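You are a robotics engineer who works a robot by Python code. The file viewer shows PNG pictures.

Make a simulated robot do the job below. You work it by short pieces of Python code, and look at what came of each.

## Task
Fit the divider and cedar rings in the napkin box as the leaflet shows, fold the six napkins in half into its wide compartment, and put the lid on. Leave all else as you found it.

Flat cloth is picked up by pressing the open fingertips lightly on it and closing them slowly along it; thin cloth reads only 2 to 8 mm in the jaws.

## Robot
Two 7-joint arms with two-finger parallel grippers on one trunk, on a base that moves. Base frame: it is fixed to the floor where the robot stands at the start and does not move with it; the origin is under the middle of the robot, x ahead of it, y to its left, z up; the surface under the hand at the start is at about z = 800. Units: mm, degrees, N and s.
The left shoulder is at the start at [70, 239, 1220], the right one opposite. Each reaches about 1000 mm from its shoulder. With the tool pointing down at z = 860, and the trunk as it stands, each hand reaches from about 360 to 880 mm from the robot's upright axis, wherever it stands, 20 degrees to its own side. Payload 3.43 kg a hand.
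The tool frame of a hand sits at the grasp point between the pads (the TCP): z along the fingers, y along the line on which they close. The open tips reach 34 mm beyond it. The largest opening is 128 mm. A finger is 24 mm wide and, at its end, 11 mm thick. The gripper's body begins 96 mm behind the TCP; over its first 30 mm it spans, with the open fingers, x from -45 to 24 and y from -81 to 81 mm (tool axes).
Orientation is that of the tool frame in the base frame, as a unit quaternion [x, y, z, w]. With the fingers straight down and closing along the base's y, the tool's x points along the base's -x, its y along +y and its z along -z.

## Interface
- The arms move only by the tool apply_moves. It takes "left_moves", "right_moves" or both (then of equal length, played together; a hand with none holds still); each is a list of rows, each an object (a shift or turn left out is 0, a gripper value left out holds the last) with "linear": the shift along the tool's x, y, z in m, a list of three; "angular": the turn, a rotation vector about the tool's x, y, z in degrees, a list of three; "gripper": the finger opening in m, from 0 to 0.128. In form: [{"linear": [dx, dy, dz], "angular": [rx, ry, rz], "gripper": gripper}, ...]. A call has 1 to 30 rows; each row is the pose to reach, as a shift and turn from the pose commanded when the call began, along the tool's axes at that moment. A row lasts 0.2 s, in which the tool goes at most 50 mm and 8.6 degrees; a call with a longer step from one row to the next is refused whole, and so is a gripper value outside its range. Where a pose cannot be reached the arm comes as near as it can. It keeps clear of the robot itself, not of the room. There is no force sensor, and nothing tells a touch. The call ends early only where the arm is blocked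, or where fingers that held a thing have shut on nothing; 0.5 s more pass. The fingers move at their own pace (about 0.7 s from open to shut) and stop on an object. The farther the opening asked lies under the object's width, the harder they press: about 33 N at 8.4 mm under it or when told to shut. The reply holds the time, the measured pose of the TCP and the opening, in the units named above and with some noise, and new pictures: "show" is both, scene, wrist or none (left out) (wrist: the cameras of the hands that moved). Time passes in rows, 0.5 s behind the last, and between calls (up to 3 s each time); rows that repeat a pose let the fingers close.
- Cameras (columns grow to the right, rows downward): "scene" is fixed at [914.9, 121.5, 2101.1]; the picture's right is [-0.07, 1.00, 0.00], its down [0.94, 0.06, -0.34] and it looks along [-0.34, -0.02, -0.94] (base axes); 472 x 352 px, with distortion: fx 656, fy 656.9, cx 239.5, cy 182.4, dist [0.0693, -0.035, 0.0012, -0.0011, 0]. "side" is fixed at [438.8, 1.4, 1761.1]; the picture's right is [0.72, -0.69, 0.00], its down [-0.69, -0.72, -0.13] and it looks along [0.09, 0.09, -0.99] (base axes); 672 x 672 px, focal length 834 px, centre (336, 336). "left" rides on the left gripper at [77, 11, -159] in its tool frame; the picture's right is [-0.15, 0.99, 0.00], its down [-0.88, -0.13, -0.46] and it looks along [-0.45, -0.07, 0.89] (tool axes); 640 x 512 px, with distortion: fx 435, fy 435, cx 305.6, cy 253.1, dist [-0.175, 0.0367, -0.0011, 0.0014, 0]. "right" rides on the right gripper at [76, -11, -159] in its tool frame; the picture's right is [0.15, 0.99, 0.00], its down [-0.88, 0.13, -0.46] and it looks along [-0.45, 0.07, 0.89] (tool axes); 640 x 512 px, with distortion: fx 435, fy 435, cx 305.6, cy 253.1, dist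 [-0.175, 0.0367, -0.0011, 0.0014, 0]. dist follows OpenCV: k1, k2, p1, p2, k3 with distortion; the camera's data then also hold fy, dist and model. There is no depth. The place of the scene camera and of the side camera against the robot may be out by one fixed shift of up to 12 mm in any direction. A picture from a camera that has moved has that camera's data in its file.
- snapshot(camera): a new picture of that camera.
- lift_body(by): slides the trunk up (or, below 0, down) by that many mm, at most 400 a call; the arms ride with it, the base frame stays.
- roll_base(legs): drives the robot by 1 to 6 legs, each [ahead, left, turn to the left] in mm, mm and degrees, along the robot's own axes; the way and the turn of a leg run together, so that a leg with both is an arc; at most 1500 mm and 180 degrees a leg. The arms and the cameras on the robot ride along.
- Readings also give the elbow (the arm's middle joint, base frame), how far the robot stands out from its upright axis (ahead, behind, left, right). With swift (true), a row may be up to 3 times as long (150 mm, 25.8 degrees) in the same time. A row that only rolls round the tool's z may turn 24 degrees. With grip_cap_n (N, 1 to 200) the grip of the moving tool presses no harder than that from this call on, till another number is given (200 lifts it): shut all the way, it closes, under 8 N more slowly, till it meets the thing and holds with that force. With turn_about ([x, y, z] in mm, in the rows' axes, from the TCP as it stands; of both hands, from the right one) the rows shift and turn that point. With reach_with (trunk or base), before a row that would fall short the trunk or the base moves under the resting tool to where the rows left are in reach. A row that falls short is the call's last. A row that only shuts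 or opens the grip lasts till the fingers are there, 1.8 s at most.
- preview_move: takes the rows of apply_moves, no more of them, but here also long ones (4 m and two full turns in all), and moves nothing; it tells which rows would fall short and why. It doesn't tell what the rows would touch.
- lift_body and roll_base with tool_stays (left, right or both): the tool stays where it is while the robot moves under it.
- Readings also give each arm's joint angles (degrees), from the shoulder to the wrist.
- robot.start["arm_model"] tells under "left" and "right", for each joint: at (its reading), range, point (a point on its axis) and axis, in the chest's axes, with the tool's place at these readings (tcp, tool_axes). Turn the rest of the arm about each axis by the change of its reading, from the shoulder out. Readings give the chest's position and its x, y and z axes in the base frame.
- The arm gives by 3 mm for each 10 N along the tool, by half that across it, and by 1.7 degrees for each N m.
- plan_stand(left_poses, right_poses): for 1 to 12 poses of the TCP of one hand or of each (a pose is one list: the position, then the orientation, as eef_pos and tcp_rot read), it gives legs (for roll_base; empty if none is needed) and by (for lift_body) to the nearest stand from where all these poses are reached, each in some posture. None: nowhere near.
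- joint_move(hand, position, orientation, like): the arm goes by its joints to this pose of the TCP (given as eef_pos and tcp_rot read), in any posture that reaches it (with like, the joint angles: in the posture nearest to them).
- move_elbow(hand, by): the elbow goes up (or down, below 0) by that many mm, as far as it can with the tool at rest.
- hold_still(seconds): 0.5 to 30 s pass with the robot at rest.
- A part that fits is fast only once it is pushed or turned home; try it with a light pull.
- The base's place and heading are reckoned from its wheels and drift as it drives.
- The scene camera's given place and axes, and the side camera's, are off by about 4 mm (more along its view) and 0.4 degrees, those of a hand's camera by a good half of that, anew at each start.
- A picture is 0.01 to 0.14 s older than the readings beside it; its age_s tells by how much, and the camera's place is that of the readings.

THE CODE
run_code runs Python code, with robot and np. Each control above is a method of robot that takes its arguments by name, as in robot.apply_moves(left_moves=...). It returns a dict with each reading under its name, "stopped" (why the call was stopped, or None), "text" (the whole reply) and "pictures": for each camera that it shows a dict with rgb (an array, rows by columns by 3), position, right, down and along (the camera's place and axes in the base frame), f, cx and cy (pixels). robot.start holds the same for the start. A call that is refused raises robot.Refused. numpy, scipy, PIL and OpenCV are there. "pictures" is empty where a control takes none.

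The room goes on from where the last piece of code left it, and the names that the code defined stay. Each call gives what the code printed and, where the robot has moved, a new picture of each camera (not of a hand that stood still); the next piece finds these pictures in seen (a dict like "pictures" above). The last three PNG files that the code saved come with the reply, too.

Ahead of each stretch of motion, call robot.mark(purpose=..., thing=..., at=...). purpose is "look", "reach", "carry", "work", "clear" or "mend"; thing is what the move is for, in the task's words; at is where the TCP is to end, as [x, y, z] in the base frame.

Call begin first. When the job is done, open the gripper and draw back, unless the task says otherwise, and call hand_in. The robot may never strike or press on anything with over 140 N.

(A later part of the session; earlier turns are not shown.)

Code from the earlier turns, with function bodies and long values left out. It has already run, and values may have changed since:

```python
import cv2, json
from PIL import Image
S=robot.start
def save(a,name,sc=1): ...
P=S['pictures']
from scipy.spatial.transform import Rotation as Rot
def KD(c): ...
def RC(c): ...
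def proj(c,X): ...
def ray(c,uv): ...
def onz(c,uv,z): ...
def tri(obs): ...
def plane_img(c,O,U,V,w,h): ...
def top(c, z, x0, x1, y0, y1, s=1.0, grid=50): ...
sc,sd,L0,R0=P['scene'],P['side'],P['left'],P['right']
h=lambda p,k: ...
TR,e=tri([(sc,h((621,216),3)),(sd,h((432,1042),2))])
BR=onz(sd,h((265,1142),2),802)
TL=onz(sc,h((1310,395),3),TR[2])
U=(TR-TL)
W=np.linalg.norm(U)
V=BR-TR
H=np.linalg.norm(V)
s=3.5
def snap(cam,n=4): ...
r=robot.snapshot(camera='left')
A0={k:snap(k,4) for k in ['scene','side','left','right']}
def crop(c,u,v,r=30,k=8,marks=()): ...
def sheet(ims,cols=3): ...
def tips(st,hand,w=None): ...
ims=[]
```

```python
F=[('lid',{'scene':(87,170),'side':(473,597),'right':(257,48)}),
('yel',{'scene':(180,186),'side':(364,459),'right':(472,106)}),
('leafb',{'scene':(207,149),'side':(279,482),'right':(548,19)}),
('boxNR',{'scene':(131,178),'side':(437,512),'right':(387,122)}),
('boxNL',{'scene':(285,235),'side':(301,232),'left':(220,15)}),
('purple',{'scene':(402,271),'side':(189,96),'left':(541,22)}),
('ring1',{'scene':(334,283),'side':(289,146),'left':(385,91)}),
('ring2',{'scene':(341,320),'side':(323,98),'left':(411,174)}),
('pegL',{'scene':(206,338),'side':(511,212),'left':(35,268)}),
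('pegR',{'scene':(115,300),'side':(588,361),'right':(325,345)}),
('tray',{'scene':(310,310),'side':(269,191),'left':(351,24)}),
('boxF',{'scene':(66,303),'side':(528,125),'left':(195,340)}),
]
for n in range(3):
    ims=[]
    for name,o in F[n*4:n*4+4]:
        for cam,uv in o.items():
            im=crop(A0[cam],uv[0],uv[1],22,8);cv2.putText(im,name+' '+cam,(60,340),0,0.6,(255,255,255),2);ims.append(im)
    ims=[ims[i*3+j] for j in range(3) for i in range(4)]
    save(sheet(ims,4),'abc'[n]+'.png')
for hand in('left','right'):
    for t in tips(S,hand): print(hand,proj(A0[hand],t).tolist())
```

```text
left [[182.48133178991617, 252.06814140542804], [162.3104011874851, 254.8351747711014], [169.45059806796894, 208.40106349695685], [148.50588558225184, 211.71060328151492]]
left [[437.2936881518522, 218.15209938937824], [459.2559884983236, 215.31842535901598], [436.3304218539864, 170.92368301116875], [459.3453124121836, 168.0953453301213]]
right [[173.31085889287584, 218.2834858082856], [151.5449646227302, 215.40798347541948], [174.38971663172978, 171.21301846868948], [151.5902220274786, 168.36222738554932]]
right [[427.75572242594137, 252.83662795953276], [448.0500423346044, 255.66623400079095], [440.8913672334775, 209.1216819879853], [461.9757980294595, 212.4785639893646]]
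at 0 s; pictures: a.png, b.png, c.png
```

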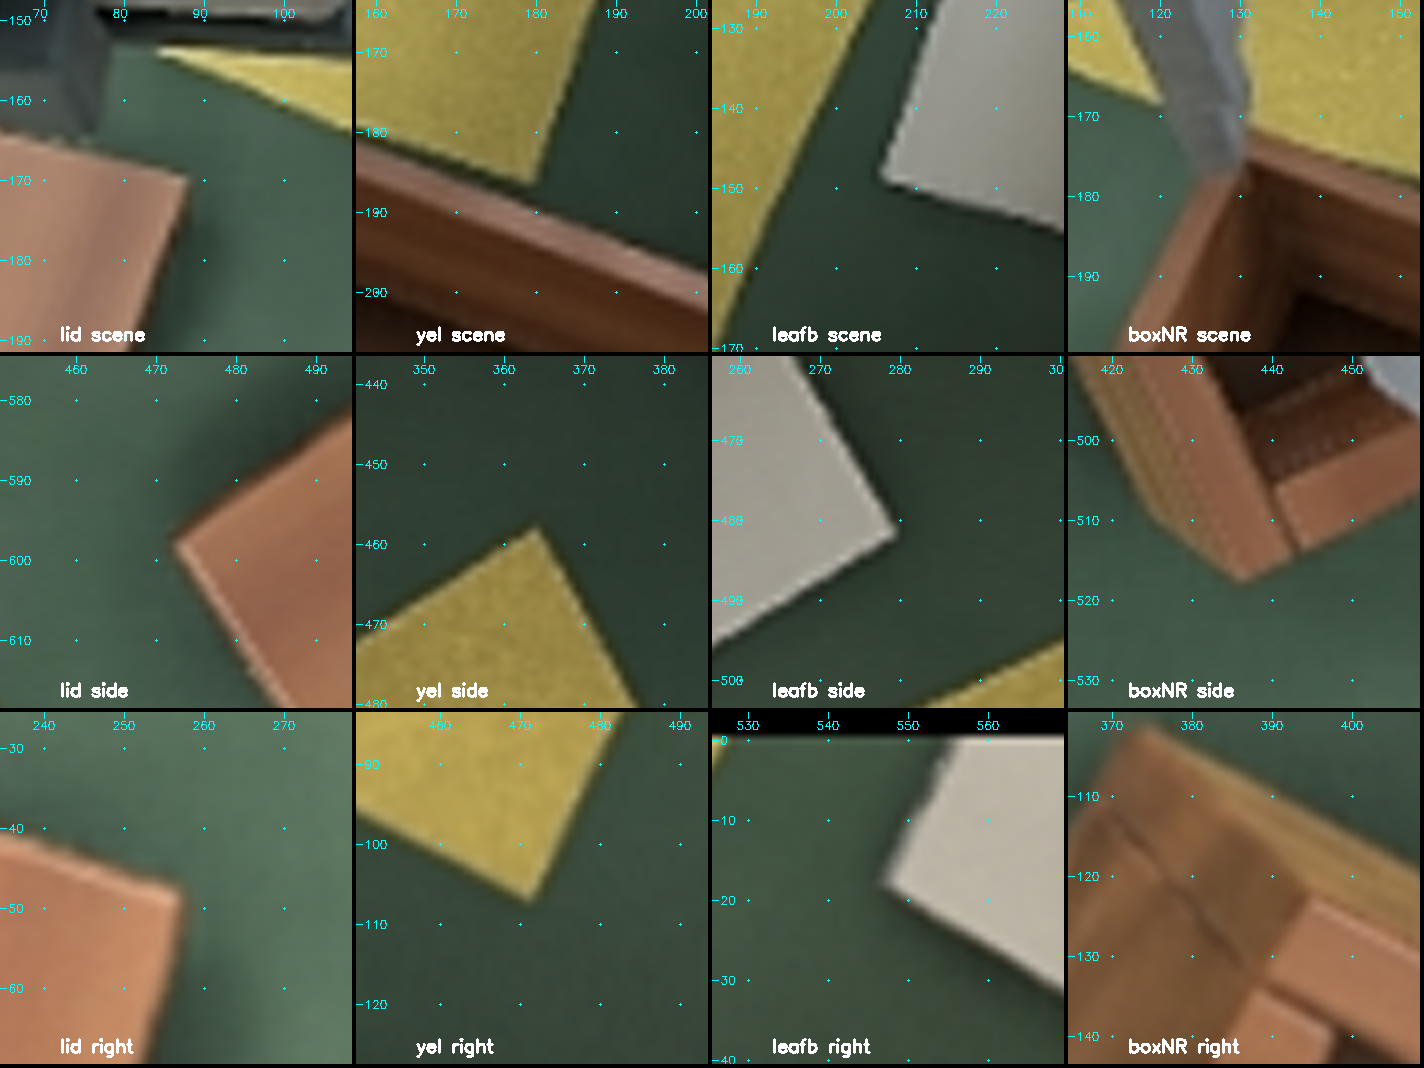

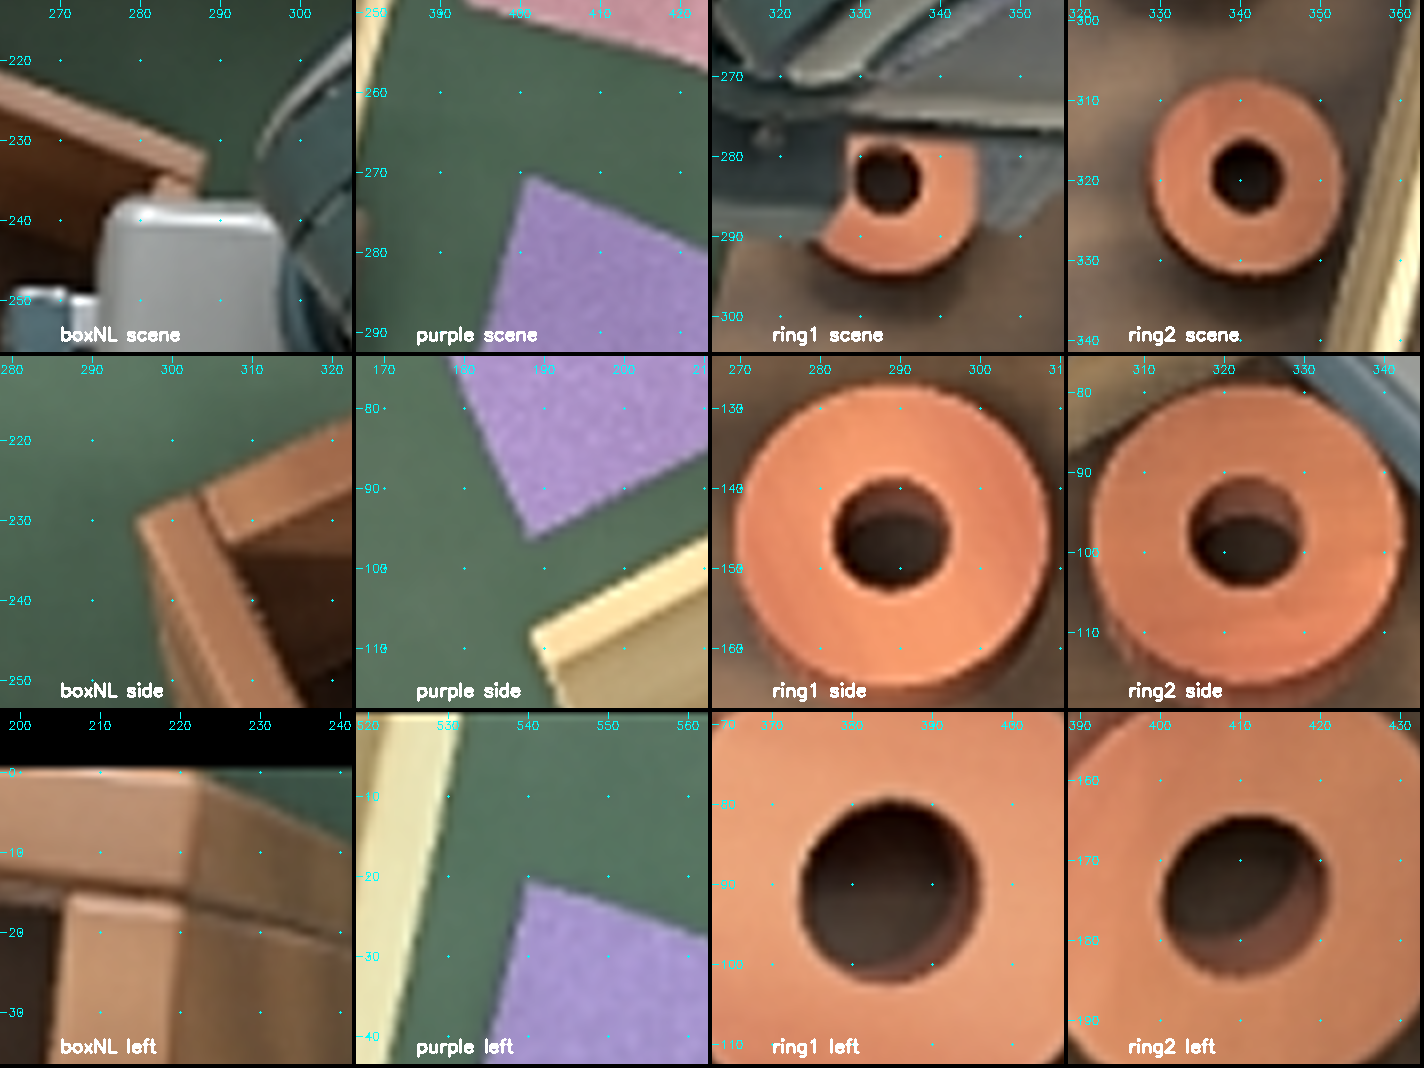

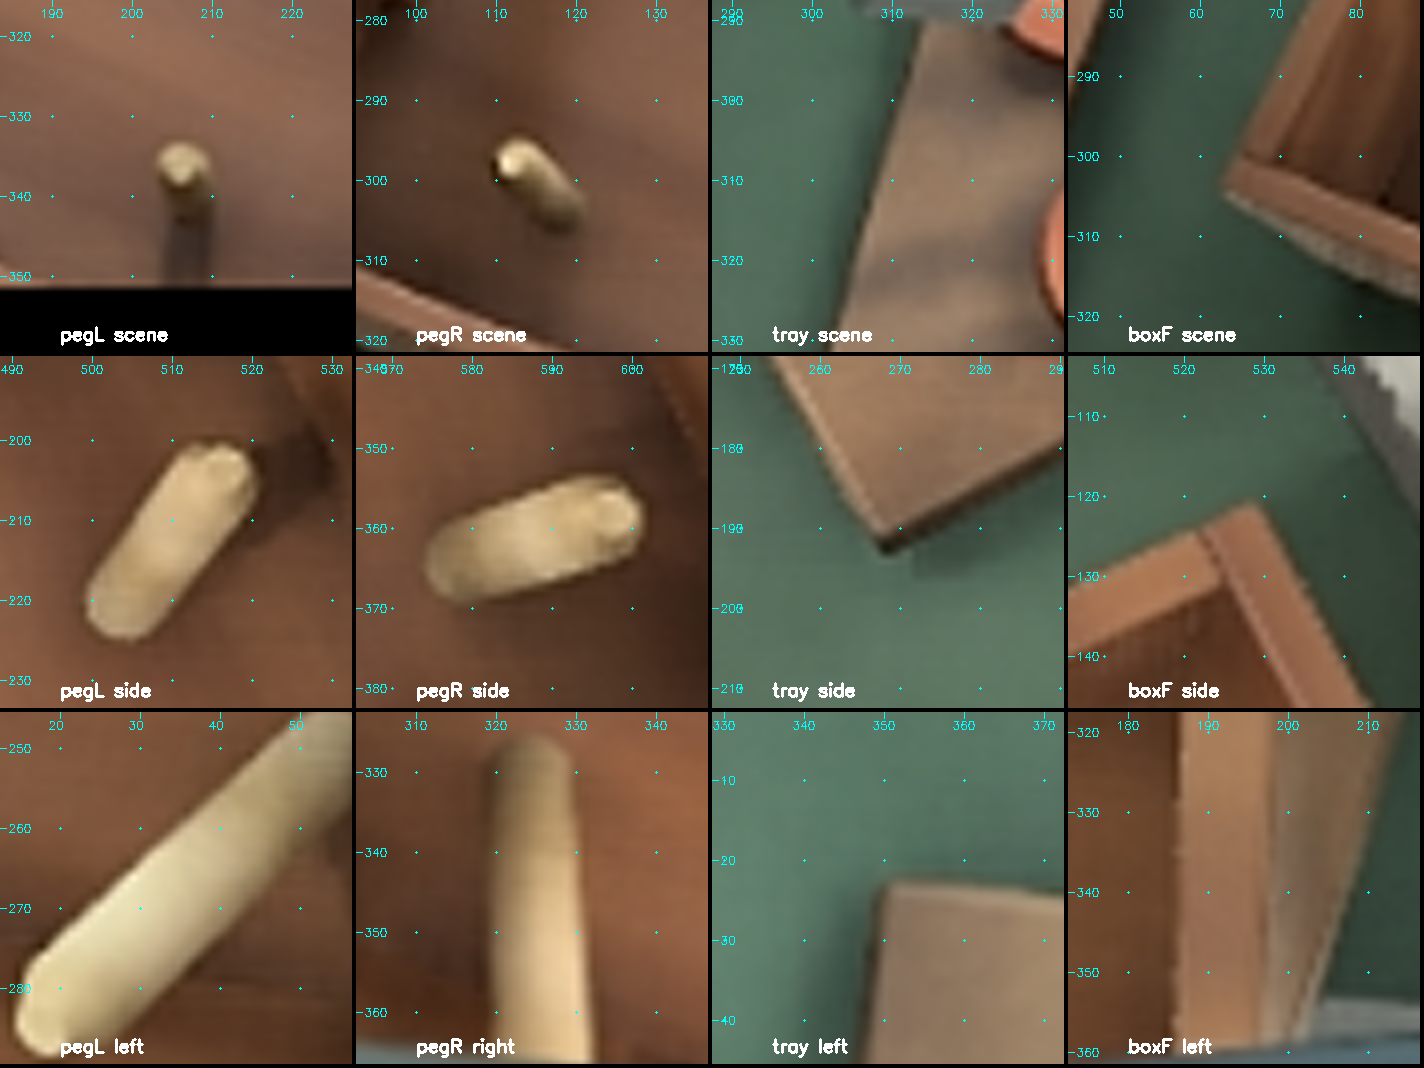

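```python
from scipy.optimize import least_squares
CAMS=['scene','side','left','right']
CAL={k:np.zeros(6) for k in CAMS}
def cor(c,p=None):
    p=CAL[c['name']] if p is None else p
    R=RC(c); R2=Rot.from_rotvec(np.radians(p[:3])).as_matrix()@R
    o=dict(c);o['right'],o['down'],o['along']=R2;o['position']=np.array(c['position'])+p[3:]@R
    return o
OBS=[]  # (img, pointname, uv, sigma)
def ob(name,s=0.6,imgs=None,**kw):
    for cam,uv in kw.items(): OBS.append(((imgs or A0)[cam],name,np.array(uv,float),s))
ob('lid',scene=(88.3,169.8),side=(472.2,598),right=(257.4,48.2))
ob('yel',scene=(179.6,186.8),side=(364.3,457.6),right=(471.6,107.8))
ob('leafb',scene=(205.4,148.8),side=(279.8,481.7),right=(546.8,18))
ob('bNRi',side=(440,505.8),right=(398,138.5))
ob('bNRo',side=(436.3,518),right=(394.5,121.8))
ob('bNRb',s=1,side=(424.5,509),right=(373.5,100.5))
ob('bNLo',scene=(288.5,232),side=(295.3,230.3),left=(222.5,0))
ob('bNLi',scene=(282.3,234.2),side=(306.8,233.2),left=(205.7,15.2))
ob('purple',scene=(400.9,270.2),side=(188.3,96.8),left=(539.8,20.3))
ob('ring1',s=0.3,scene=(333.4,283),side=(288.8,145.8),left=(384.7,90.9))
ob('ring2',s=0.3,scene=(340.9,319.6),side=(322.8,97.4),left=(410.6,174.6))
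ob('pegLt',scene=(206.2,336),side=(516,204.3),left=(19,283.5))
ob('pegRt',scene=(112.5,297.6),side=(597.3,358.5))
ob('pegRb',s=1,scene=(117.8,303.5),side=(579,364.8),right=(324.2,330))
ob('tray',side=(268.3,191.3),left=(349.8,22.8))
ob('pink',scene=tuple(h((1183,748),3)),side=tuple(h((341,258),2)))
ob('yel2',scene=tuple(h((676,238),3)),side=tuple(h((303,1139),2)))
ob('leafTR',scene=tuple(h((619,216),3)),side=tuple(h((433,1042),2)))
KN=[] # (img, state, hand, sx, sy, uv, sigma)
for cam,hand,sx,sy,uv,s in [('left','left',1,-1,(169.5,206.8),1),('left','left',-1,-1,(182.3,249.5),1),('left','left',1,1,(440.5,166),1),('left','left',-1,1,(441,211.5),1.5),
 ('right','right',1,-1,(177,177),1),('right','right',-1,-1,(176.5,221),1.5),('right','right',1,1,(443.5,213.5),1),('right','right',-1,1,(431.5,255),1),
 ('side','left',1,1,(293.5,81),1),('side','left',1,-1,(384,172),1.5),('scene','right',-1,-1,(52,172.5),1),('scene','left',-1,1,(347,289),1)]:
    KN.append((A0[cam],S,hand,sx,sy,np.array(uv),s))
FLAT=['yel','purple','pink','yel2']
SAME=[['bNRi','bNRo','bNLo','bNLi'],FLAT,['ring1','ring2'],['pegLt','pegRt']]
PT={}
def BA(verbose=True):
    names=sorted({o[1] for o in OBS})
    x0=[np.concatenate([CAL[k] for k in CAMS]),np.zeros(3),[11.]]
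    for n in names:
        if n not in PT: PT[n]=tri([(cor(o[0]),o[2]) for o in OBS if o[1]==n])[0]
        x0.append(PT[n])
    x0=np.concatenate(x0)
    imgs={id(o[0]):o[0] for o in OBS+KN}
    def res(x,det=False):
        cal={k:x[6*i:6*i+6] for i,k in enumerate(CAMS)};sh=x[24:27];a=x[27]
        pts={n:x[28+3*i:31+3*i] for i,n in enumerate(names)}
        cc={i:cor(c,cal[c['name']]) for i,c in imgs.items()}
        r=[];lab=[]
        for c,n,uv,s in OBS: r.append((proj(cc[id(c)],pts[n])-uv)/s);lab.append((n,c['name']))
        for c,st,hand,sx,sy,uv,s in KN:
            p=np.array(st[hand+'_eef_pos'])+Rot.from_quat(st[hand+'_tcp_rot']).apply([sx*a,sy*st[hand+'_width']/2,34])
            r.append((proj(cc[id(c)],p)-uv)/s);lab.append(('tip',c['name']))
        if det: return [(l,np.round(q,1)) for l,q in zip(lab,r) if np.abs(q).max()>1.5]
        for k in CAMS:
            if k in('left','right'): r+= [cal[k][:3]/0.25,cal[k][3:]/2]
            else: r+=[cal[k][:3]/0.4,(cal[k][3:]-RC(A0[k])@sh)/np.array([4,4,7])]
        r+=[sh/7,[(a-11.5)/1]]
        for g in SAME:
            g=[n for n in g if n in pts]
            z=np.array([pts[n][2] for n in g]);r.append((z-z.mean())/0.7)
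        return np.concatenate(r)
    sol=least_squares(res,x0,loss='soft_l1')
    x=sol.x;cov=np.linalg.inv(sol.jac.T@sol.jac);sd_=np.sqrt(np.diag(cov))
    for i,k in enumerate(CAMS): CAL[k]=x[6*i:6*i+6]
    for i,n in enumerate(names): PT[n]=x[28+3*i:31+3*i]
    if verbose:
        print('cost',sol.cost,'shift',x[24:28])
        for k in CAMS: print(k,np.round(CAL[k],2).tolist())
        for i,n in enumerate(names): print(n,PT[n],sd_[28+3*i:31+3*i])
        print(res(x,True))
BA()
```

```text
cost 204.40872178238533 shift [-7.2 -3.   4.4 11.5]
scene [-0.2, -0.22, 0.0, -3.17, -15.41, 3.13]
side [0.08, 0.15, 0.13, -1.49, 4.91, -8.9]
left [0.11, 0.1, -0.03, -0.55, 0.95, 3.08]
right [-0.1, 0.09, -0.31, -1.2, -1.51, 0.07]
bNLi [562.8 180.7 901.5] [0.6 0.5 1.4]
bNLo [556.4 191.7 901.3] [0.6 0.5 1.4]
bNRb [ 453.3 -124.8  797.1] [1.1 1.  5.2]
bNRi [ 464.6 -120.6  901.2] [0.6 0.6 1.4]
bNRo [ 453.8 -125.8  901.7] [0.6 0.6 1.4]
leafTR [ 316.4   21.2 1065.2] [1.4 1.  4.3]
leafb [354.2  11.7 798.4] [1.  0.9 2.4]
lid [ 423.7 -229.5  810. ] [0.9 1.1 4.4]
pegLt [735.3  32.7 878.6] [4.2 3.8 4.2]
pegRb [ 696.6 -129.5  808.2] [1.4 1.1 2.9]
pegRt [ 696.8 -128.9  878.3] [1.2 1.1 4.1]
pink [547.1 412.2 797.4] [1.1 1.5 2.1]
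purple [590.2 426.6 797.4] [1.  1.4 2.1]
ring1 [631.  288.7 823.5] [0.8 0.7 1.9]
ring2 [700.8 304.6 823.5] [0.9 0.8 1.9]
tray [578.  269.3 808.6] [0.8 0.9 3.7]
yel [443.9 -35.3 797.5] [0.8 0.8 2. ]
yel2 [181.9  41.  797.5] [1.5 1.  2.2]
[(('pegLt', 'scene'), array([-15.1, -20.1])), (('pegLt', 'side'), array([-0.5, 38.9])), (('pegLt', 'left'), array([115.9,   2.6])), (('tip', 'left'), array([-0.3,  1.8])), (('tip', 'scene'), array([-2.3, -0.6]))]
at 0 s; pictures: none, as the robot has not moved
```

```python
OBS[:]=[o for o in OBS if not(o[1]=='pegLt' and o[0]['name']=='left')];PT.pop('pegLt')
BA()
C0={k:cor(v) for k,v in A0.items()}
save(top(C0['side'],901,430,860,-260,230,2.8),'a.png')
save(top(C0['left'],890,520,900,130,460,3),'b.png')
ims=[crop(A0['side'],459,182,24,10),crop(A0['side'],582,424,24,10),crop(A0['scene'],96,270,24,10),crop(A0['scene'],243,328,24,10),crop(A0['left'],186,277,24,10),crop(A0['right'],293,328,24,10)]
save(sheet(ims,3),'c.png')
```

```text
cost 13.73751391089958 shift [-7.7 -1.9  4.4 11.5]
scene [-0.23, -0.14, 0.06, -1.24, -14.03, 2.47]
side [0.05, 0.08, 0.16, -2.57, 5.18, -9.08]
left [0.04, 0.18, -0.27, -0.35, 1.25, 3.1]
right [-0.05, 0.13, -0.3, -1.06, -1.68, 0.11]
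bNLi [562.6 181.  901.2] [0.6 0.5 1.4]
bNLo [556.3 192.1 901. ] [0.6 0.5 1.4]
bNRb [ 453.6 -124.8  796.6] [1.1 1.  5.2]
bNRi [ 464.8 -120.6  900.9] [0.6 0.6 1.4]
bNRo [ 454.  -125.8  901.4] [0.6 0.6 1.4]
leafTR [ 316.1   21.4 1063.6] [1.4 1.  4.2]
leafb [354.5  11.7 797.9] [0.9 0.9 2.4]
lid [ 423.9 -229.7  808.7] [0.9 1.1 4.4]
pegLt [755.9  51.5 874.8] [1.1 0.8 2.7]
pegRb [ 697.3 -129.5  807.6] [1.4 1.1 2.9]
pegRt [ 698.  -129.2  874.8] [1.  1.  2.8]
pink [547.4 412.5 797. ] [1.1 1.5 2.1]
purple [590.8 427.2 797.1] [1.  1.5 2.1]
ring1 [631.3 289.1 823. ] [0.7 0.7 1.9]
ring2 [701.2 304.7 823.1] [0.9 0.8 1.9]
tray [578.2 269.8 808.1] [0.8 1.  3.7]
yel [444.2 -35.3 797.1] [0.8 0.8 2. ]
yel2 [182.1  41.  797.1] [1.4 1.  2.2]
[(('tip', 'scene'), array([-2.6, -0.9]))]
at 0 s; pictures: a.png, b.png, c.png
```

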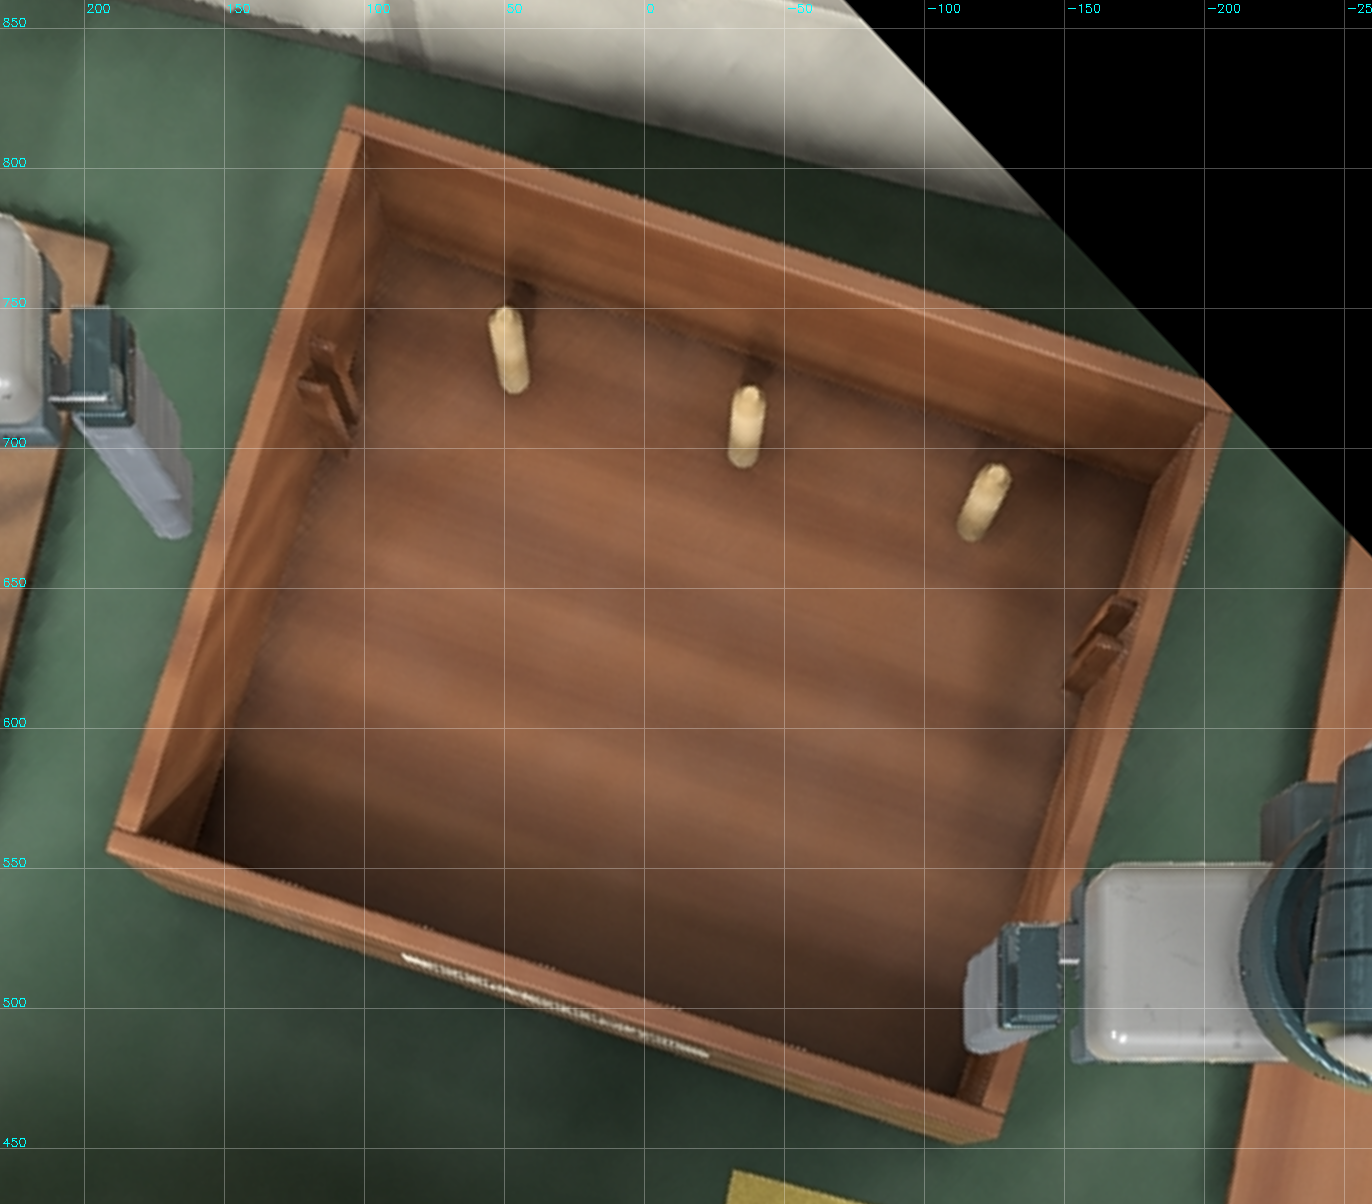

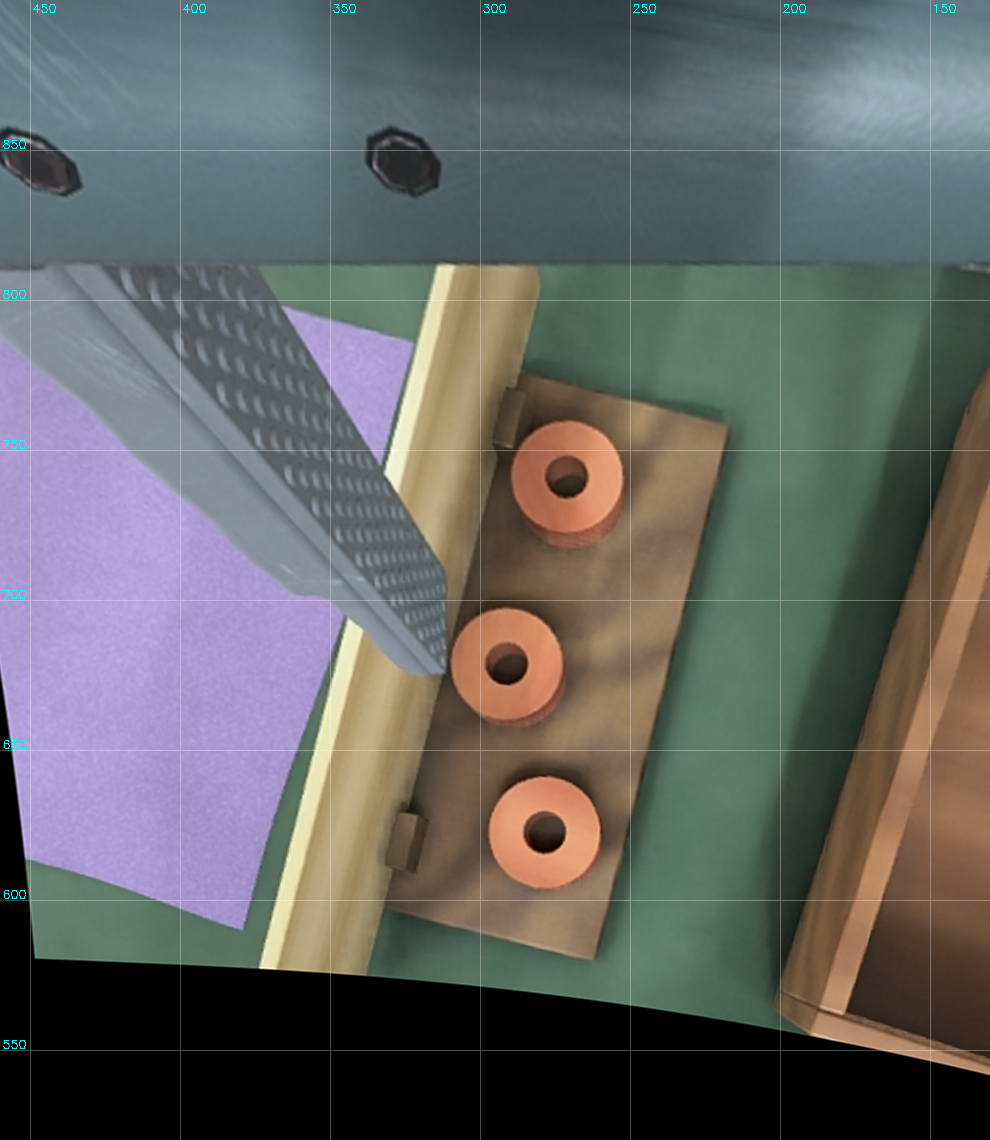

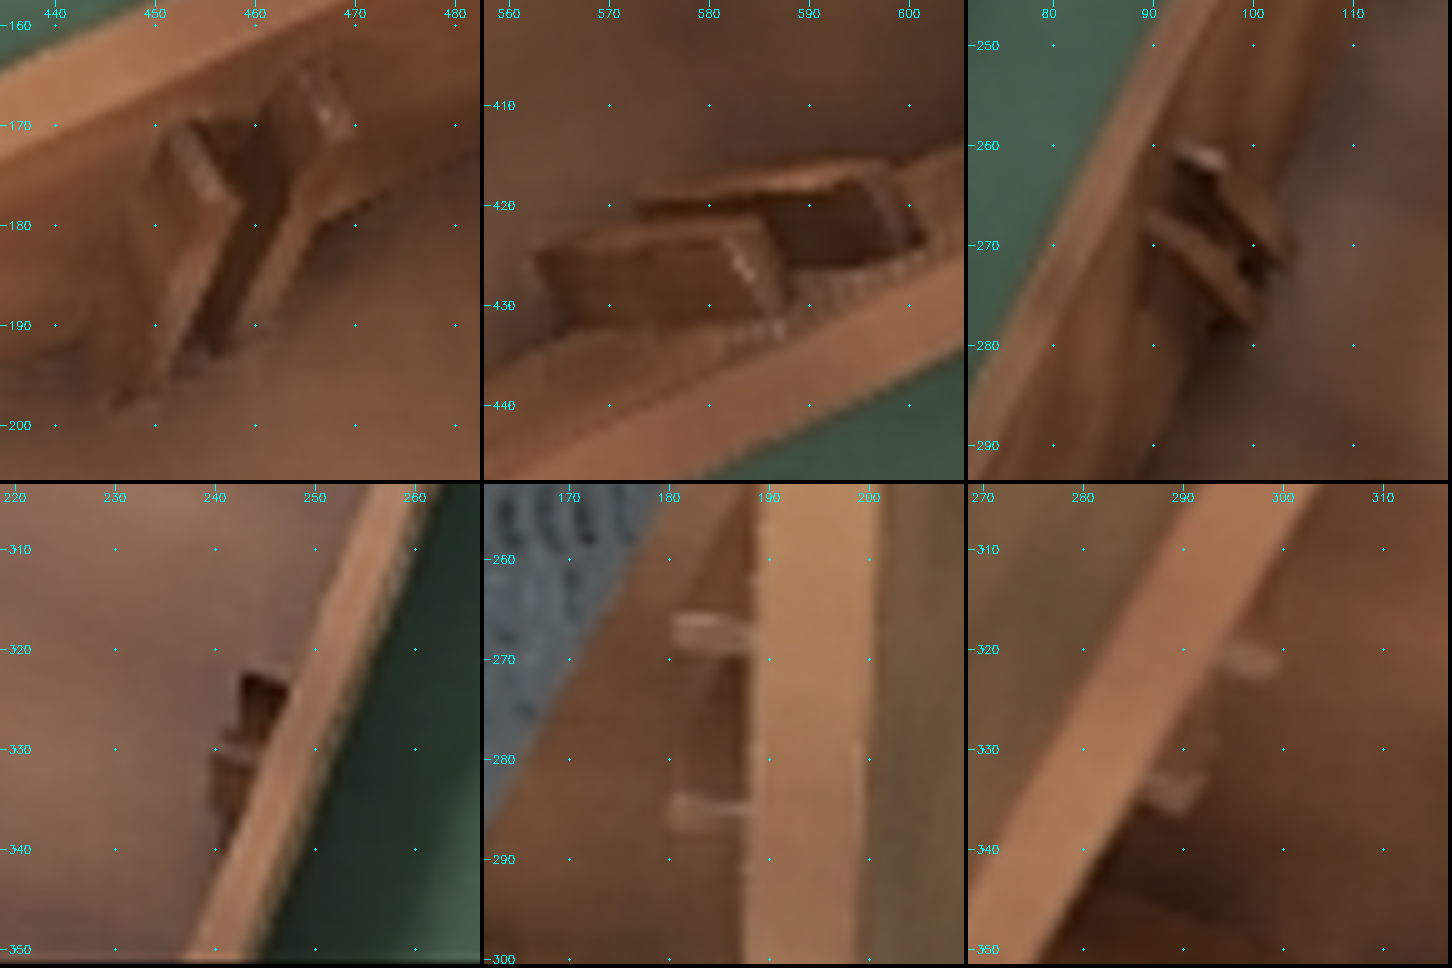

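```python
ob('bFLo',side=(529,120.7));
OBS.pop()
T=lambda **kw: tri([(C0[k],v) for k,v in kw.items()])
bFL=onz(C0['side'],(529,120.7),901);bFR=onz(C0['scene'],(63,304.8),901)
bNL,bNR=PT['bNLo'],PT['bNRo']
print(bFL,bFR)
v=(bNL-bNR)[:2];v/=np.linalg.norm(v);u=np.array([v[1],-v[0]])
print(np.degrees(np.arctan2(u[1],u[0])),np.degrees(np.arctan2(*(bFL-bNL)[1::-1])),np.degrees(np.arctan2(*(bFR-bNR)[1::-1])))
BC=(bFL+bNR)[:2]/2;print(BC,(bFR+bNL)/2)
def tobox(X):
    X=np.asarray(X);d=X[...,:2]-BC;return np.stack([d@u,d@v,X[...,2]],-1)
def frombox(a,b,z): return np.r_[BC+a*u+b*v,z]
for n,kw in dict(Ln=dict(side=(456.3,177),left=(180.5,267)),Lf=dict(side=(468.5,171),left=(180.5,285.5)),Rn=dict(side=(581.5,423),scene=(96.5,261.7),right=(301,321.5)),Rf=dict(side=(595.5,416.5),scene=(94,269.5),right=(293,334.5)),pegM=dict(side=(556.5,280.5),scene=(159.8,316.7),left=(19,283.5))).items():
    X,e=T(**kw);print(n,X,tobox(X),e)
for n in PT:
    if n[0] in 'bp': print(n,tobox(PT[n]))
ims=[crop(A0['side'],200,122,24,10),crop(A0['side'],420,22,24,10),crop(A0['scene'],380,258,24,10),crop(A0['scene'],358,330,24,10),crop(A0['left'],428,318,30,8),crop(A0['left'],500,28,40,6)]
save(sheet(ims,3),'c.png')
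```

```text
[822.9 106.  901. ] [ 720.7 -210.4  901. ]
-17.839761863262733 -17.893333989473884 -17.6023072958803
[638.4  -9.9] [638.5  -9.2 901. ]
Ln [726.7 117.6 884.5] [ 44.9 148.4 884.5] [0.2, 0.2]
Lf [741.3 113.3 885.6] [ 60.2 148.8 885.6] [0.3, 0.3]
Rn [ 634.1 -164.2  885. ] [  43.1 -148.2  885. ] [0.3, 1.6, 1.4]
Rf [ 649.4 -168.6  884.4] [  59.1 -147.7  884.4] [1.0, 0.3, 0.8]
pegM [727.2 -38.2 872.8] [ 93.1   0.2 872.8] [1.3, 1.1, 0.3]
bNLi [-130.7  158.5  901.2]
bNLo [-140.1  167.1  901. ]
bNRb [-140.7 -166.   796.6]
bNRi [-131.4 -158.5  900.9]
bNRo [-140.1 -166.8  901.4]
pegRb [ 92.7 -95.8 807.6]
pegRt [ 93.2 -95.4 874.8]
pink [-216.1  374.2  797. ]
purple [-179.3  401.5  797.1]
pegLt [ 93.   94.4 874.8]
at 0 s; pictures: c.png
```

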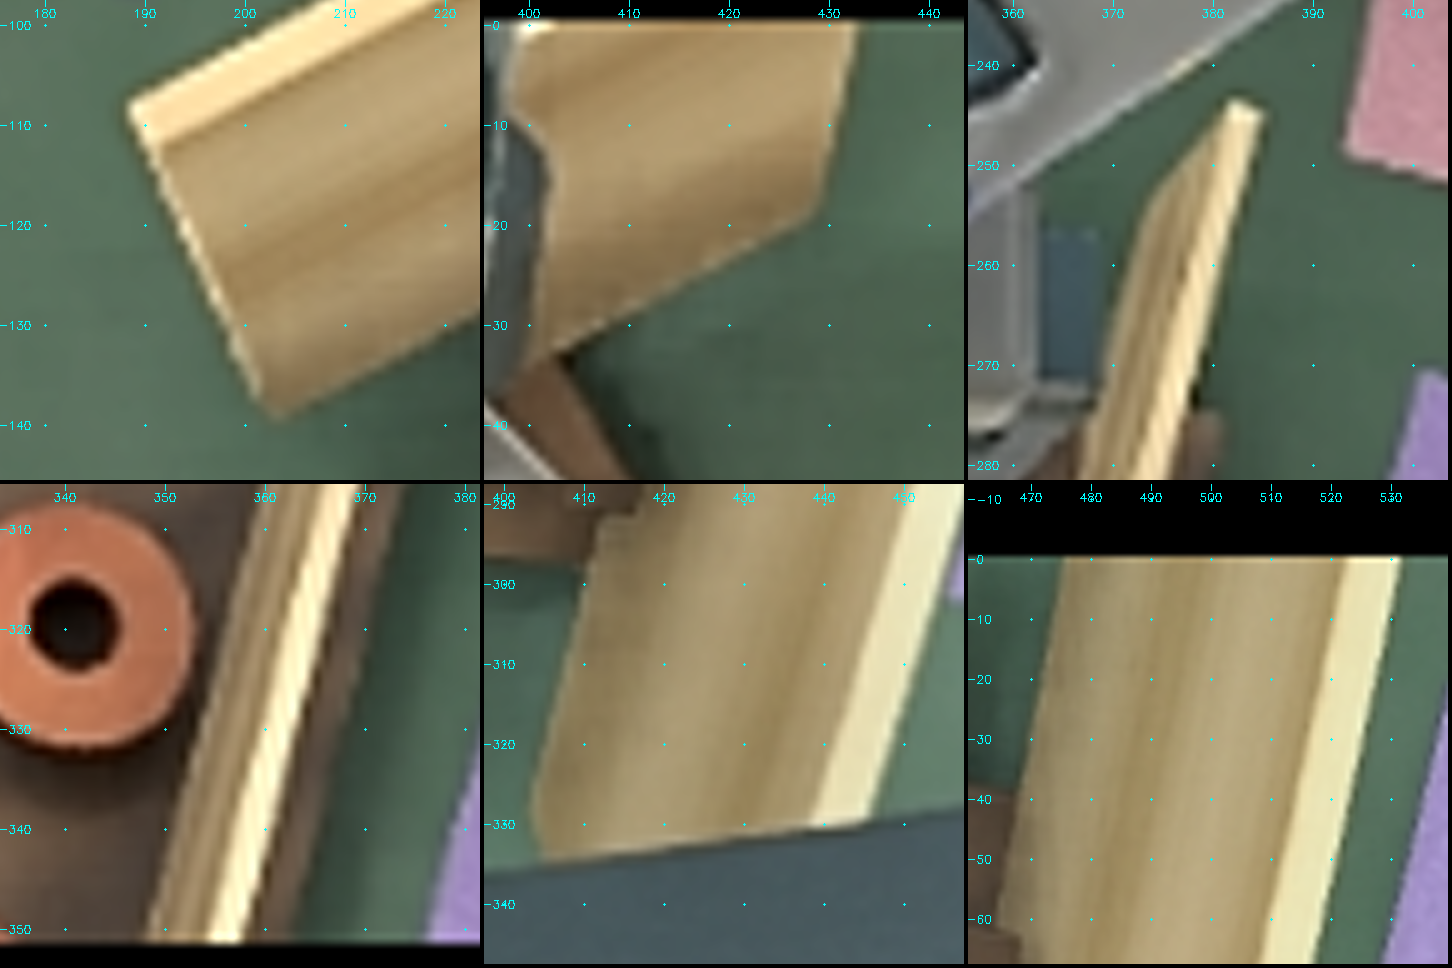

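```python
a1=T(side=(187.8,107.7),scene=(385.3,244.8));a2=T(side=(191.3,112.7),scene=(381.8,243));a3=T(side=(203,139.8),scene=(373.5,253.8));a4=T(side=(429,19),left=(403,327))
print(a1,a2,a3,a4,sep='\n')
for z in (885,890,893):
    print(z,onz(C0['left'],[(531.3,0),(522.7,0),(446,329),(438,329)],z).tolist(), onz(C0['scene'],[(357.3,351),(354,351)],z).tolist())
print(onz(C0['side'],[(203,139.8),(429,19)],808),onz(C0['left'],[(475,0),(403,327)],808))
print('ring3',onz(C0['left'],(387.7,260),823))
print('knob',onz(C0['right'],(59.5,192.5),835),onz(C0['right'],(59.5,192.5),845))
print('lid',onz(C0['scene'],h((96,981),3),809),PT['lid'])
print(S['text'])
```

```text
(array([566.2, 376.3, 892. ]), [0.1, 0.1])
(array([564.4, 368.6, 895.4]), [0.6, 0.6])
(array([564.4, 369.3, 811.5]), [0.5, 0.5])
(array([869.8, 293.8, 805. ]), [0.0, 0.0])
885 [[577.3367270352735, 376.1173717861568, 885.0], [577.0005947089087, 370.418753875173, 885.0], [815.4496118430876, 316.30961789321117, 885.0], [814.257926434278, 309.5965575098097, 885.0]] [[764.1142779167312, 325.52516337051594, 885.0], [764.553544951004, 319.62130810639894, 885.0]]
890 [[577.4942169444462, 373.62220971583884, 890.0], [577.1640274371217, 368.02434336121735, 890.0], [811.3972662958262, 314.87185682457107, 890.0], [810.2266498833079, 308.27748333896614, 890.0]] [[764.6758935221945, 324.6789730309265, 890.0], [765.1133581074079, 318.79934311844664, 890.0]]
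893 [[577.5887108899498, 372.12511247364796, 893.0], [577.2620870740495, 366.587697052844, 893.0], [808.9658589674693, 314.009200183387, 893.0], [807.8078839527259, 307.48603883646, 893.0]] [[765.0128628854725, 324.1712588271729, 893.0], [765.4492460012502, 318.30616412567525, 893.0]]
[[565.1 370.1 808. ]
 [868.4 292.9 808. ]] [[571.8 368.2 808. ]
 [867.4 293.2 808. ]]
ring3 [778.1 280.2 823. ]
knob [ 563.9 -396.9  835. ] [ 559.7 -391.1  845. ]
lid [ 751.9 -288.3  809. ] [ 423.9 -229.7  808.7]
clock: 0.0
left_eef_pos: [659.9, 223.5, 1010.3]
left_tcp_rot: [0.0, 1.0, 0.001, -0.002]
left_width: 128.0
left_joint angles: [87.9, 37.3, -82.0, 91.1, 88.3, -96.7, 53.6]
left_elbow: [430.0, 473.0, 1211.0]
right_eef_pos: [490.4, -177.6, 1032.7]
right_tcp_rot: [-0.001, 1.0, -0.001, 0.0]
right_width: 128.0
right_joint angles: [89.6, 42.2, -80.5, 124.4, -85.3, 97.8, -97.7]
right_elbow: [409.0, -503.0, 1223.0]
trunk travel left (down, up): [-700.0, 240.0]
robot x, y, heading: [2.5, 1.0, -0.1]
stands out: [720.0, 300.0, 550.0, 580.0]
chest position: [5.4, 0.0, 1219.7]
chest axes: [[1.0, 0.0, -0.0044], [0.0, 1.0, 0.0], [0.0044, 0.0, 1.0]]
at 0 s; pictures: none, as the robot has not moved
```

```python
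from scipy.interpolate import PchipInterpolator, CubicHermiteSpline
R0m=Rot.from_matrix(np.diag([-1.,1,-1]))
def RR(yaw,tx=0,ty=0): return Rot.from_euler('z',yaw,degrees=True)*R0m*Rot.from_euler('XY',[tx,ty],degrees=True)
def par_of(st,hand,near=0):
    R=Rot.from_quat(st[hand+'_tcp_rot'])
    f=lambda q:(RR(*q).inv()*R).as_rotvec()
    M=R.as_matrix();y0=np.degrees(np.arctan2(-M[1,0],-M[0,0]));y0=near+(y0-near+180)%360-180
    q=least_squares(f,[y0,0,0]).x
    return np.r_[st[hand+'_eef_pos'],q,st[hand+'_width']]
CMD={k:par_of(S,k) for k in('left','right')}
ST=S
def K(p,yaw=None,g=None,tx=None,ty=None,v=45,n=None): return dict(p=p,yaw=yaw,g=g,tx=tx,ty=ty,v=v,n=n)
def plan(keys):
    hands=list(keys);Q={}
    for hd in hands:
        q=[CMD[hd].copy()]
        for k in keys[hd]:
            a=q[-1].copy()
            if k['p'] is not None: a[:3]=k['p']
            for i,nm in((3,'yaw'),(4,'tx'),(5,'ty'),(6,'g')):
                if k[nm] is not None: a[i]=k[nm]
            q.append(a)
        Q[hd]=np.array(q)
    m=len(Q[hands[0]])-1;ns=[]
    for i in range(m):
        n=1
        for hd in hands:
            a,b=Q[hd][i],Q[hd][i+1];k=keys[hd][i]
            ang=np.degrees((RR(*a[3:6]).inv()*RR(*b[3:6])).magnitude())
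            n=max(n,k['n'] or 0,np.linalg.norm(b[:3]-a[:3])/k['v'],ang/7.5)
        ns.append(int(np.ceil(n-1e-6)))
    for it in range(200):
        t=np.r_[0,np.cumsum(ns)];tt=np.arange(t[-1]+1);out={};bad=None
        for hd in hands:
            d=PchipInterpolator(t,Q[hd]).derivative()(t)
            d[0]=0.5*(Q[hd][1]-Q[hd][0])/ns[0];d[-1]=0.3*(Q[hd][-1]-Q[hd][-2])/ns[-1]
            q=CubicHermiteSpline(t,Q[hd],d)(tt);out[hd]=q
            for j in range(1,len(q)):
                if np.linalg.norm(q[j,:3]-q[j-1,:3])>49 or np.degrees((RR(*q[j-1,3:6]).inv()*RR(*q[j,3:6])).magnitude())>8.45:
                    bad=np.searchsorted(t,j)-1;break
        if bad is None: break
        ns[bad]+=1
    return {hd:out[hd][1:] for hd in hands}
def rows(base,qs):
    Rb=RR(*base[3:6]);o=[]
    for q in qs:
        o.append(dict(linear=(Rb.inv().apply(q[:3]-base[:3])/1000).tolist(),angular=np.degrees((Rb.inv()*RR(*q[3:6])).as_rotvec()).tolist(),gripper=float(np.clip(q[6],0,128))/1000))
    return o
LOG=[]
def report(r,hands=('left','right')):
    for hd in hands:
        m=par_of(r,hd,CMD[hd][3]);print(hd,m,'err',(m-CMD[hd])[:6],'j',np.round(r[hd+'_joint angles']),'elb',r[hd+'_elbow'])
    print('t',r['clock'],'stopped',r['stopped'],'base',r['robot x, y, heading'],'chest',r['chest position'])
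def run(tr,quiet=False,**kw):
    global ST
    n=len(next(iter(tr.values())));nch=int(np.ceil(n/30));sz=int(np.ceil(n/nch))
    for i in range(0,n,sz):
        a={hd+'_moves':rows(CMD[hd],q[i:i+sz]) for hd,q in tr.items()}
        r=robot.apply_moves(**a,**kw);ST=r;LOG.append(r['text'])
        for hd,q in tr.items(): CMD[hd]=q[i:i+sz][-1].copy()
        if r['stopped']:
            print('STOPPED',r['text'])
            for hd in tr:
                g=CMD[hd][6];CMD[hd]=par_of(r,hd,CMD[hd][3]);CMD[hd][6]=g
            break
    if not quiet: print('rows',n);report(ST,list(tr))
    return ST
def go(left=None,right=None,**kw):
    return run(plan({k:v for k,v in(('left',left),('right',right)) if v}),**kw)
def prev(left=None,right=None):
    tr=plan({k:v for k,v in(('left',left),('right',right)) if v})
    n=len(next(iter(tr.values())));idx=np.unique(np.linspace(0,n-1,min(n,30)).round().astype(int))
    r=robot.preview_move(**{hd+'_moves':rows(CMD[hd],q[idx]) for hd,q in tr.items()});print(n,r['text']);return r
def mark(p,t,at): robot.mark(purpose=p,thing=t,at=[float(round(a,1)) for a in at])
YB=-17.84
DV=np.array([717.5,334.6]);YD=-14.26
prev(left=[K([*DV,950],YD),K([*DV,884]),K([*DV,1010]),K(frombox(52,0,1010),YB-90),K(frombox(52,0,884))])
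mark('reach','divider',[*DV,884])
go(left=[K([*DV,955],YD,40,0,0,v=30)])
```

```text
31 every row is in reach
rows 5
left [716.6 334.3 956.3 -14.3  -0.1   0.2  40.3] err [-0.9 -0.3  1.3  0.  -0.1  0.2] j [ 84.  41. -82.  75.  84. -92.  20.] elb [414.0, 494.0, 1186.0]
t 2.4 stopped None base [2.5, 1.0, -0.1] chest [5.4, 0.3, 1219.7]
at 2 s; pictures: scene, left, side
```

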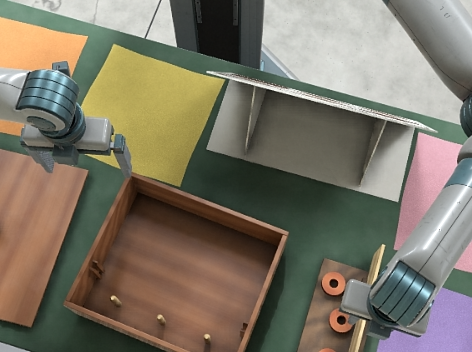

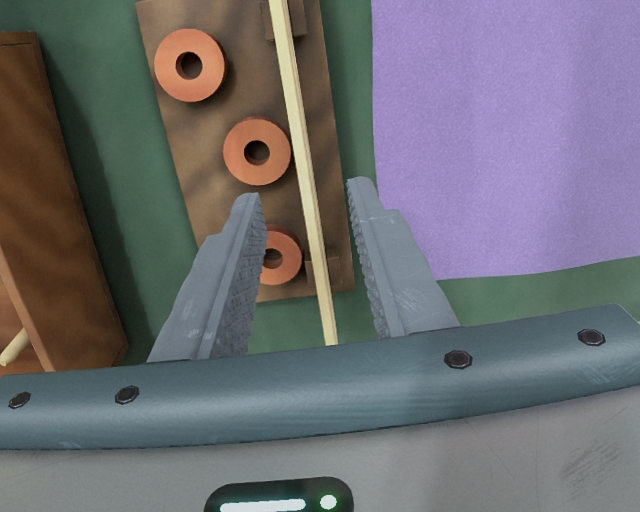

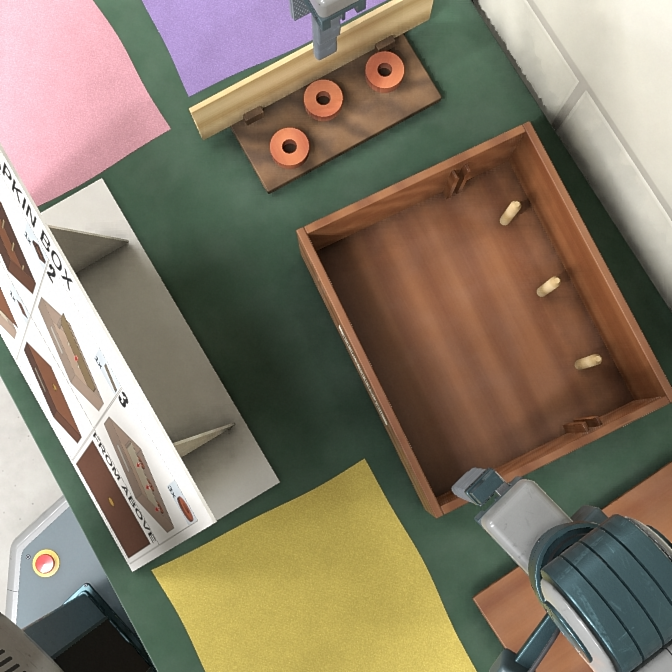

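```python
def state():
    return ST
A1={k:snap(k,3) for k in ['scene','side','left']};S1=ST
def circfit(c,X,r0,dr=2.5,sign=1,s=4,ch=0):
    # fit circle edge near radius r0 about X on plane z; sign=+1: brighter outward
    from scipy.ndimage import map_coordinates,gaussian_filter1d
    X=np.array(X,float);g=c['rgb'][...,ch].astype(float)
    for it in range(3):
        th=np.linspace(0,2*np.pi,72,endpoint=False);rr=np.arange(r0-dr,r0+dr,0.1)
        Pp=X+np.stack([np.cos(th)[:,None]*rr,np.sin(th)[:,None]*rr,0*th[:,None]*rr],-1)
        uv=proj(c,Pp);I=map_coordinates(g,[uv[...,1],uv[...,0]],order=3)
        d=gaussian_filter1d(I,3,axis=1,order=1)*sign;k=d.argmax(1);w=d.max(1)
        pts=X[:2]+np.c_[np.cos(th),np.sin(th)]*rr[k][:,None]
        s_=least_squares(lambda q:np.linalg.norm(pts-q[:2],axis=1)-q[2],[*X[:2],r0],loss='cauchy',f_scale=0.3)
        X[:2]=s_.x[:2];r0=s_.x[2]
    return X,r0
PT['ring3']=np.array([778.1,280.2,823.])
OBS[:]=[o for o in OBS if not o[1].startswith('ring')]
for nm,A in(('A0',A0),('A1',A1)):
  for cam in('scene','side','left'):
    for n in('ring1','ring2','ring3'):
        if n=='ring3' and (cam=='scene' or (nm,cam) in(('A0','side'),('A1','left'))): continue
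        if nm=='A1' and cam=='scene' and n=='ring2': continue
        if nm=='A0' and cam!='left' and n=='ring1': continue
        c=cor(A[cam]);X,r0=circfit(c,PT[n],8.5);print(nm,cam,n,X,round(r0,2),circfit(c,X,22.5,sign=-1))
        OBS.append((A[cam],n,proj(c,X),0.3))
SAME[2]=['ring1','ring2','ring3']
c=cor(A1['left'])
save(top(c,892,600,820,230,420,5,grid=10),'a.png')
ims=[crop(A1['left'],256,200,24,8,np.vstack([proj(c,t) for t in tips(S1,'left')])),crop(A1['left'],350,188,24,8,np.vstack([proj(c,t) for t in tips(S1,'left')])),crop(A1['left'],30,35,24,8),crop(A1['side'],324,45,24,8,np.vstack([proj(cor(A1['side']),t) for t in tips(S1,'left')])),crop(A1['left'],350,285,24,8),crop(A1['side'],436,96,24,8),crop(A0['left'],322,288,24,8),crop(A1['left'],10,358,24,8)]
save(sheet(ims,4),'b.png')
```

```text
A0 scene ring2 [701.2 304.6 823.1] 8.66 (array([701.2, 304.5, 823.1]), np.float64(22.991423421350852))
A0 side ring2 [701.2 304.7 823.1] 8.67 (array([701. , 304.5, 823.1]), np.float64(23.086529779728277))
A0 left ring1 [631.5 289.1 823. ] 8.75 (array([631.5, 289.1, 823. ]), np.float64(22.992716682672917))
A0 left ring2 [701.2 304.8 823.1] 8.79 (array([701.1, 304.8, 823.1]), np.float64(23.01473782165786))
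A0 left ring3 [778.6 280.  823. ] 8.81 (array([778.6, 279.9, 823. ]), np.float64(23.00521861095964))
A1 scene ring1 [631.4 288.8 823. ] 8.7 (array([631.4, 288.7, 823. ]), np.float64(22.972158672023586))
A1 side ring1 [631.4 288.9 823. ] 8.69 (array([631.3, 288.9, 823. ]), np.float64(23.100220508576207))
A1 side ring2 [701.2 304.7 823.1] 8.68 (array([701.1, 304.5, 823.1]), np.float64(23.122418687180136))
A1 side ring3 [778.7 279.7 823. ] 8.64 (array([778.7, 279.7, 823. ]), np.float64(23.10332609476744))
A1 left ring1 [631.  288.9 823. ] 8.81 (array([631. , 288.9, 823. ]), np.float64(23.01341109622877))
A1 left ring2 [700.8 304.7 823.1] 8.8 (array([700.8, 304.7, 823.1]), np.float64(23.018845574862702))
at 2 s; pictures: a.png, b.png
```

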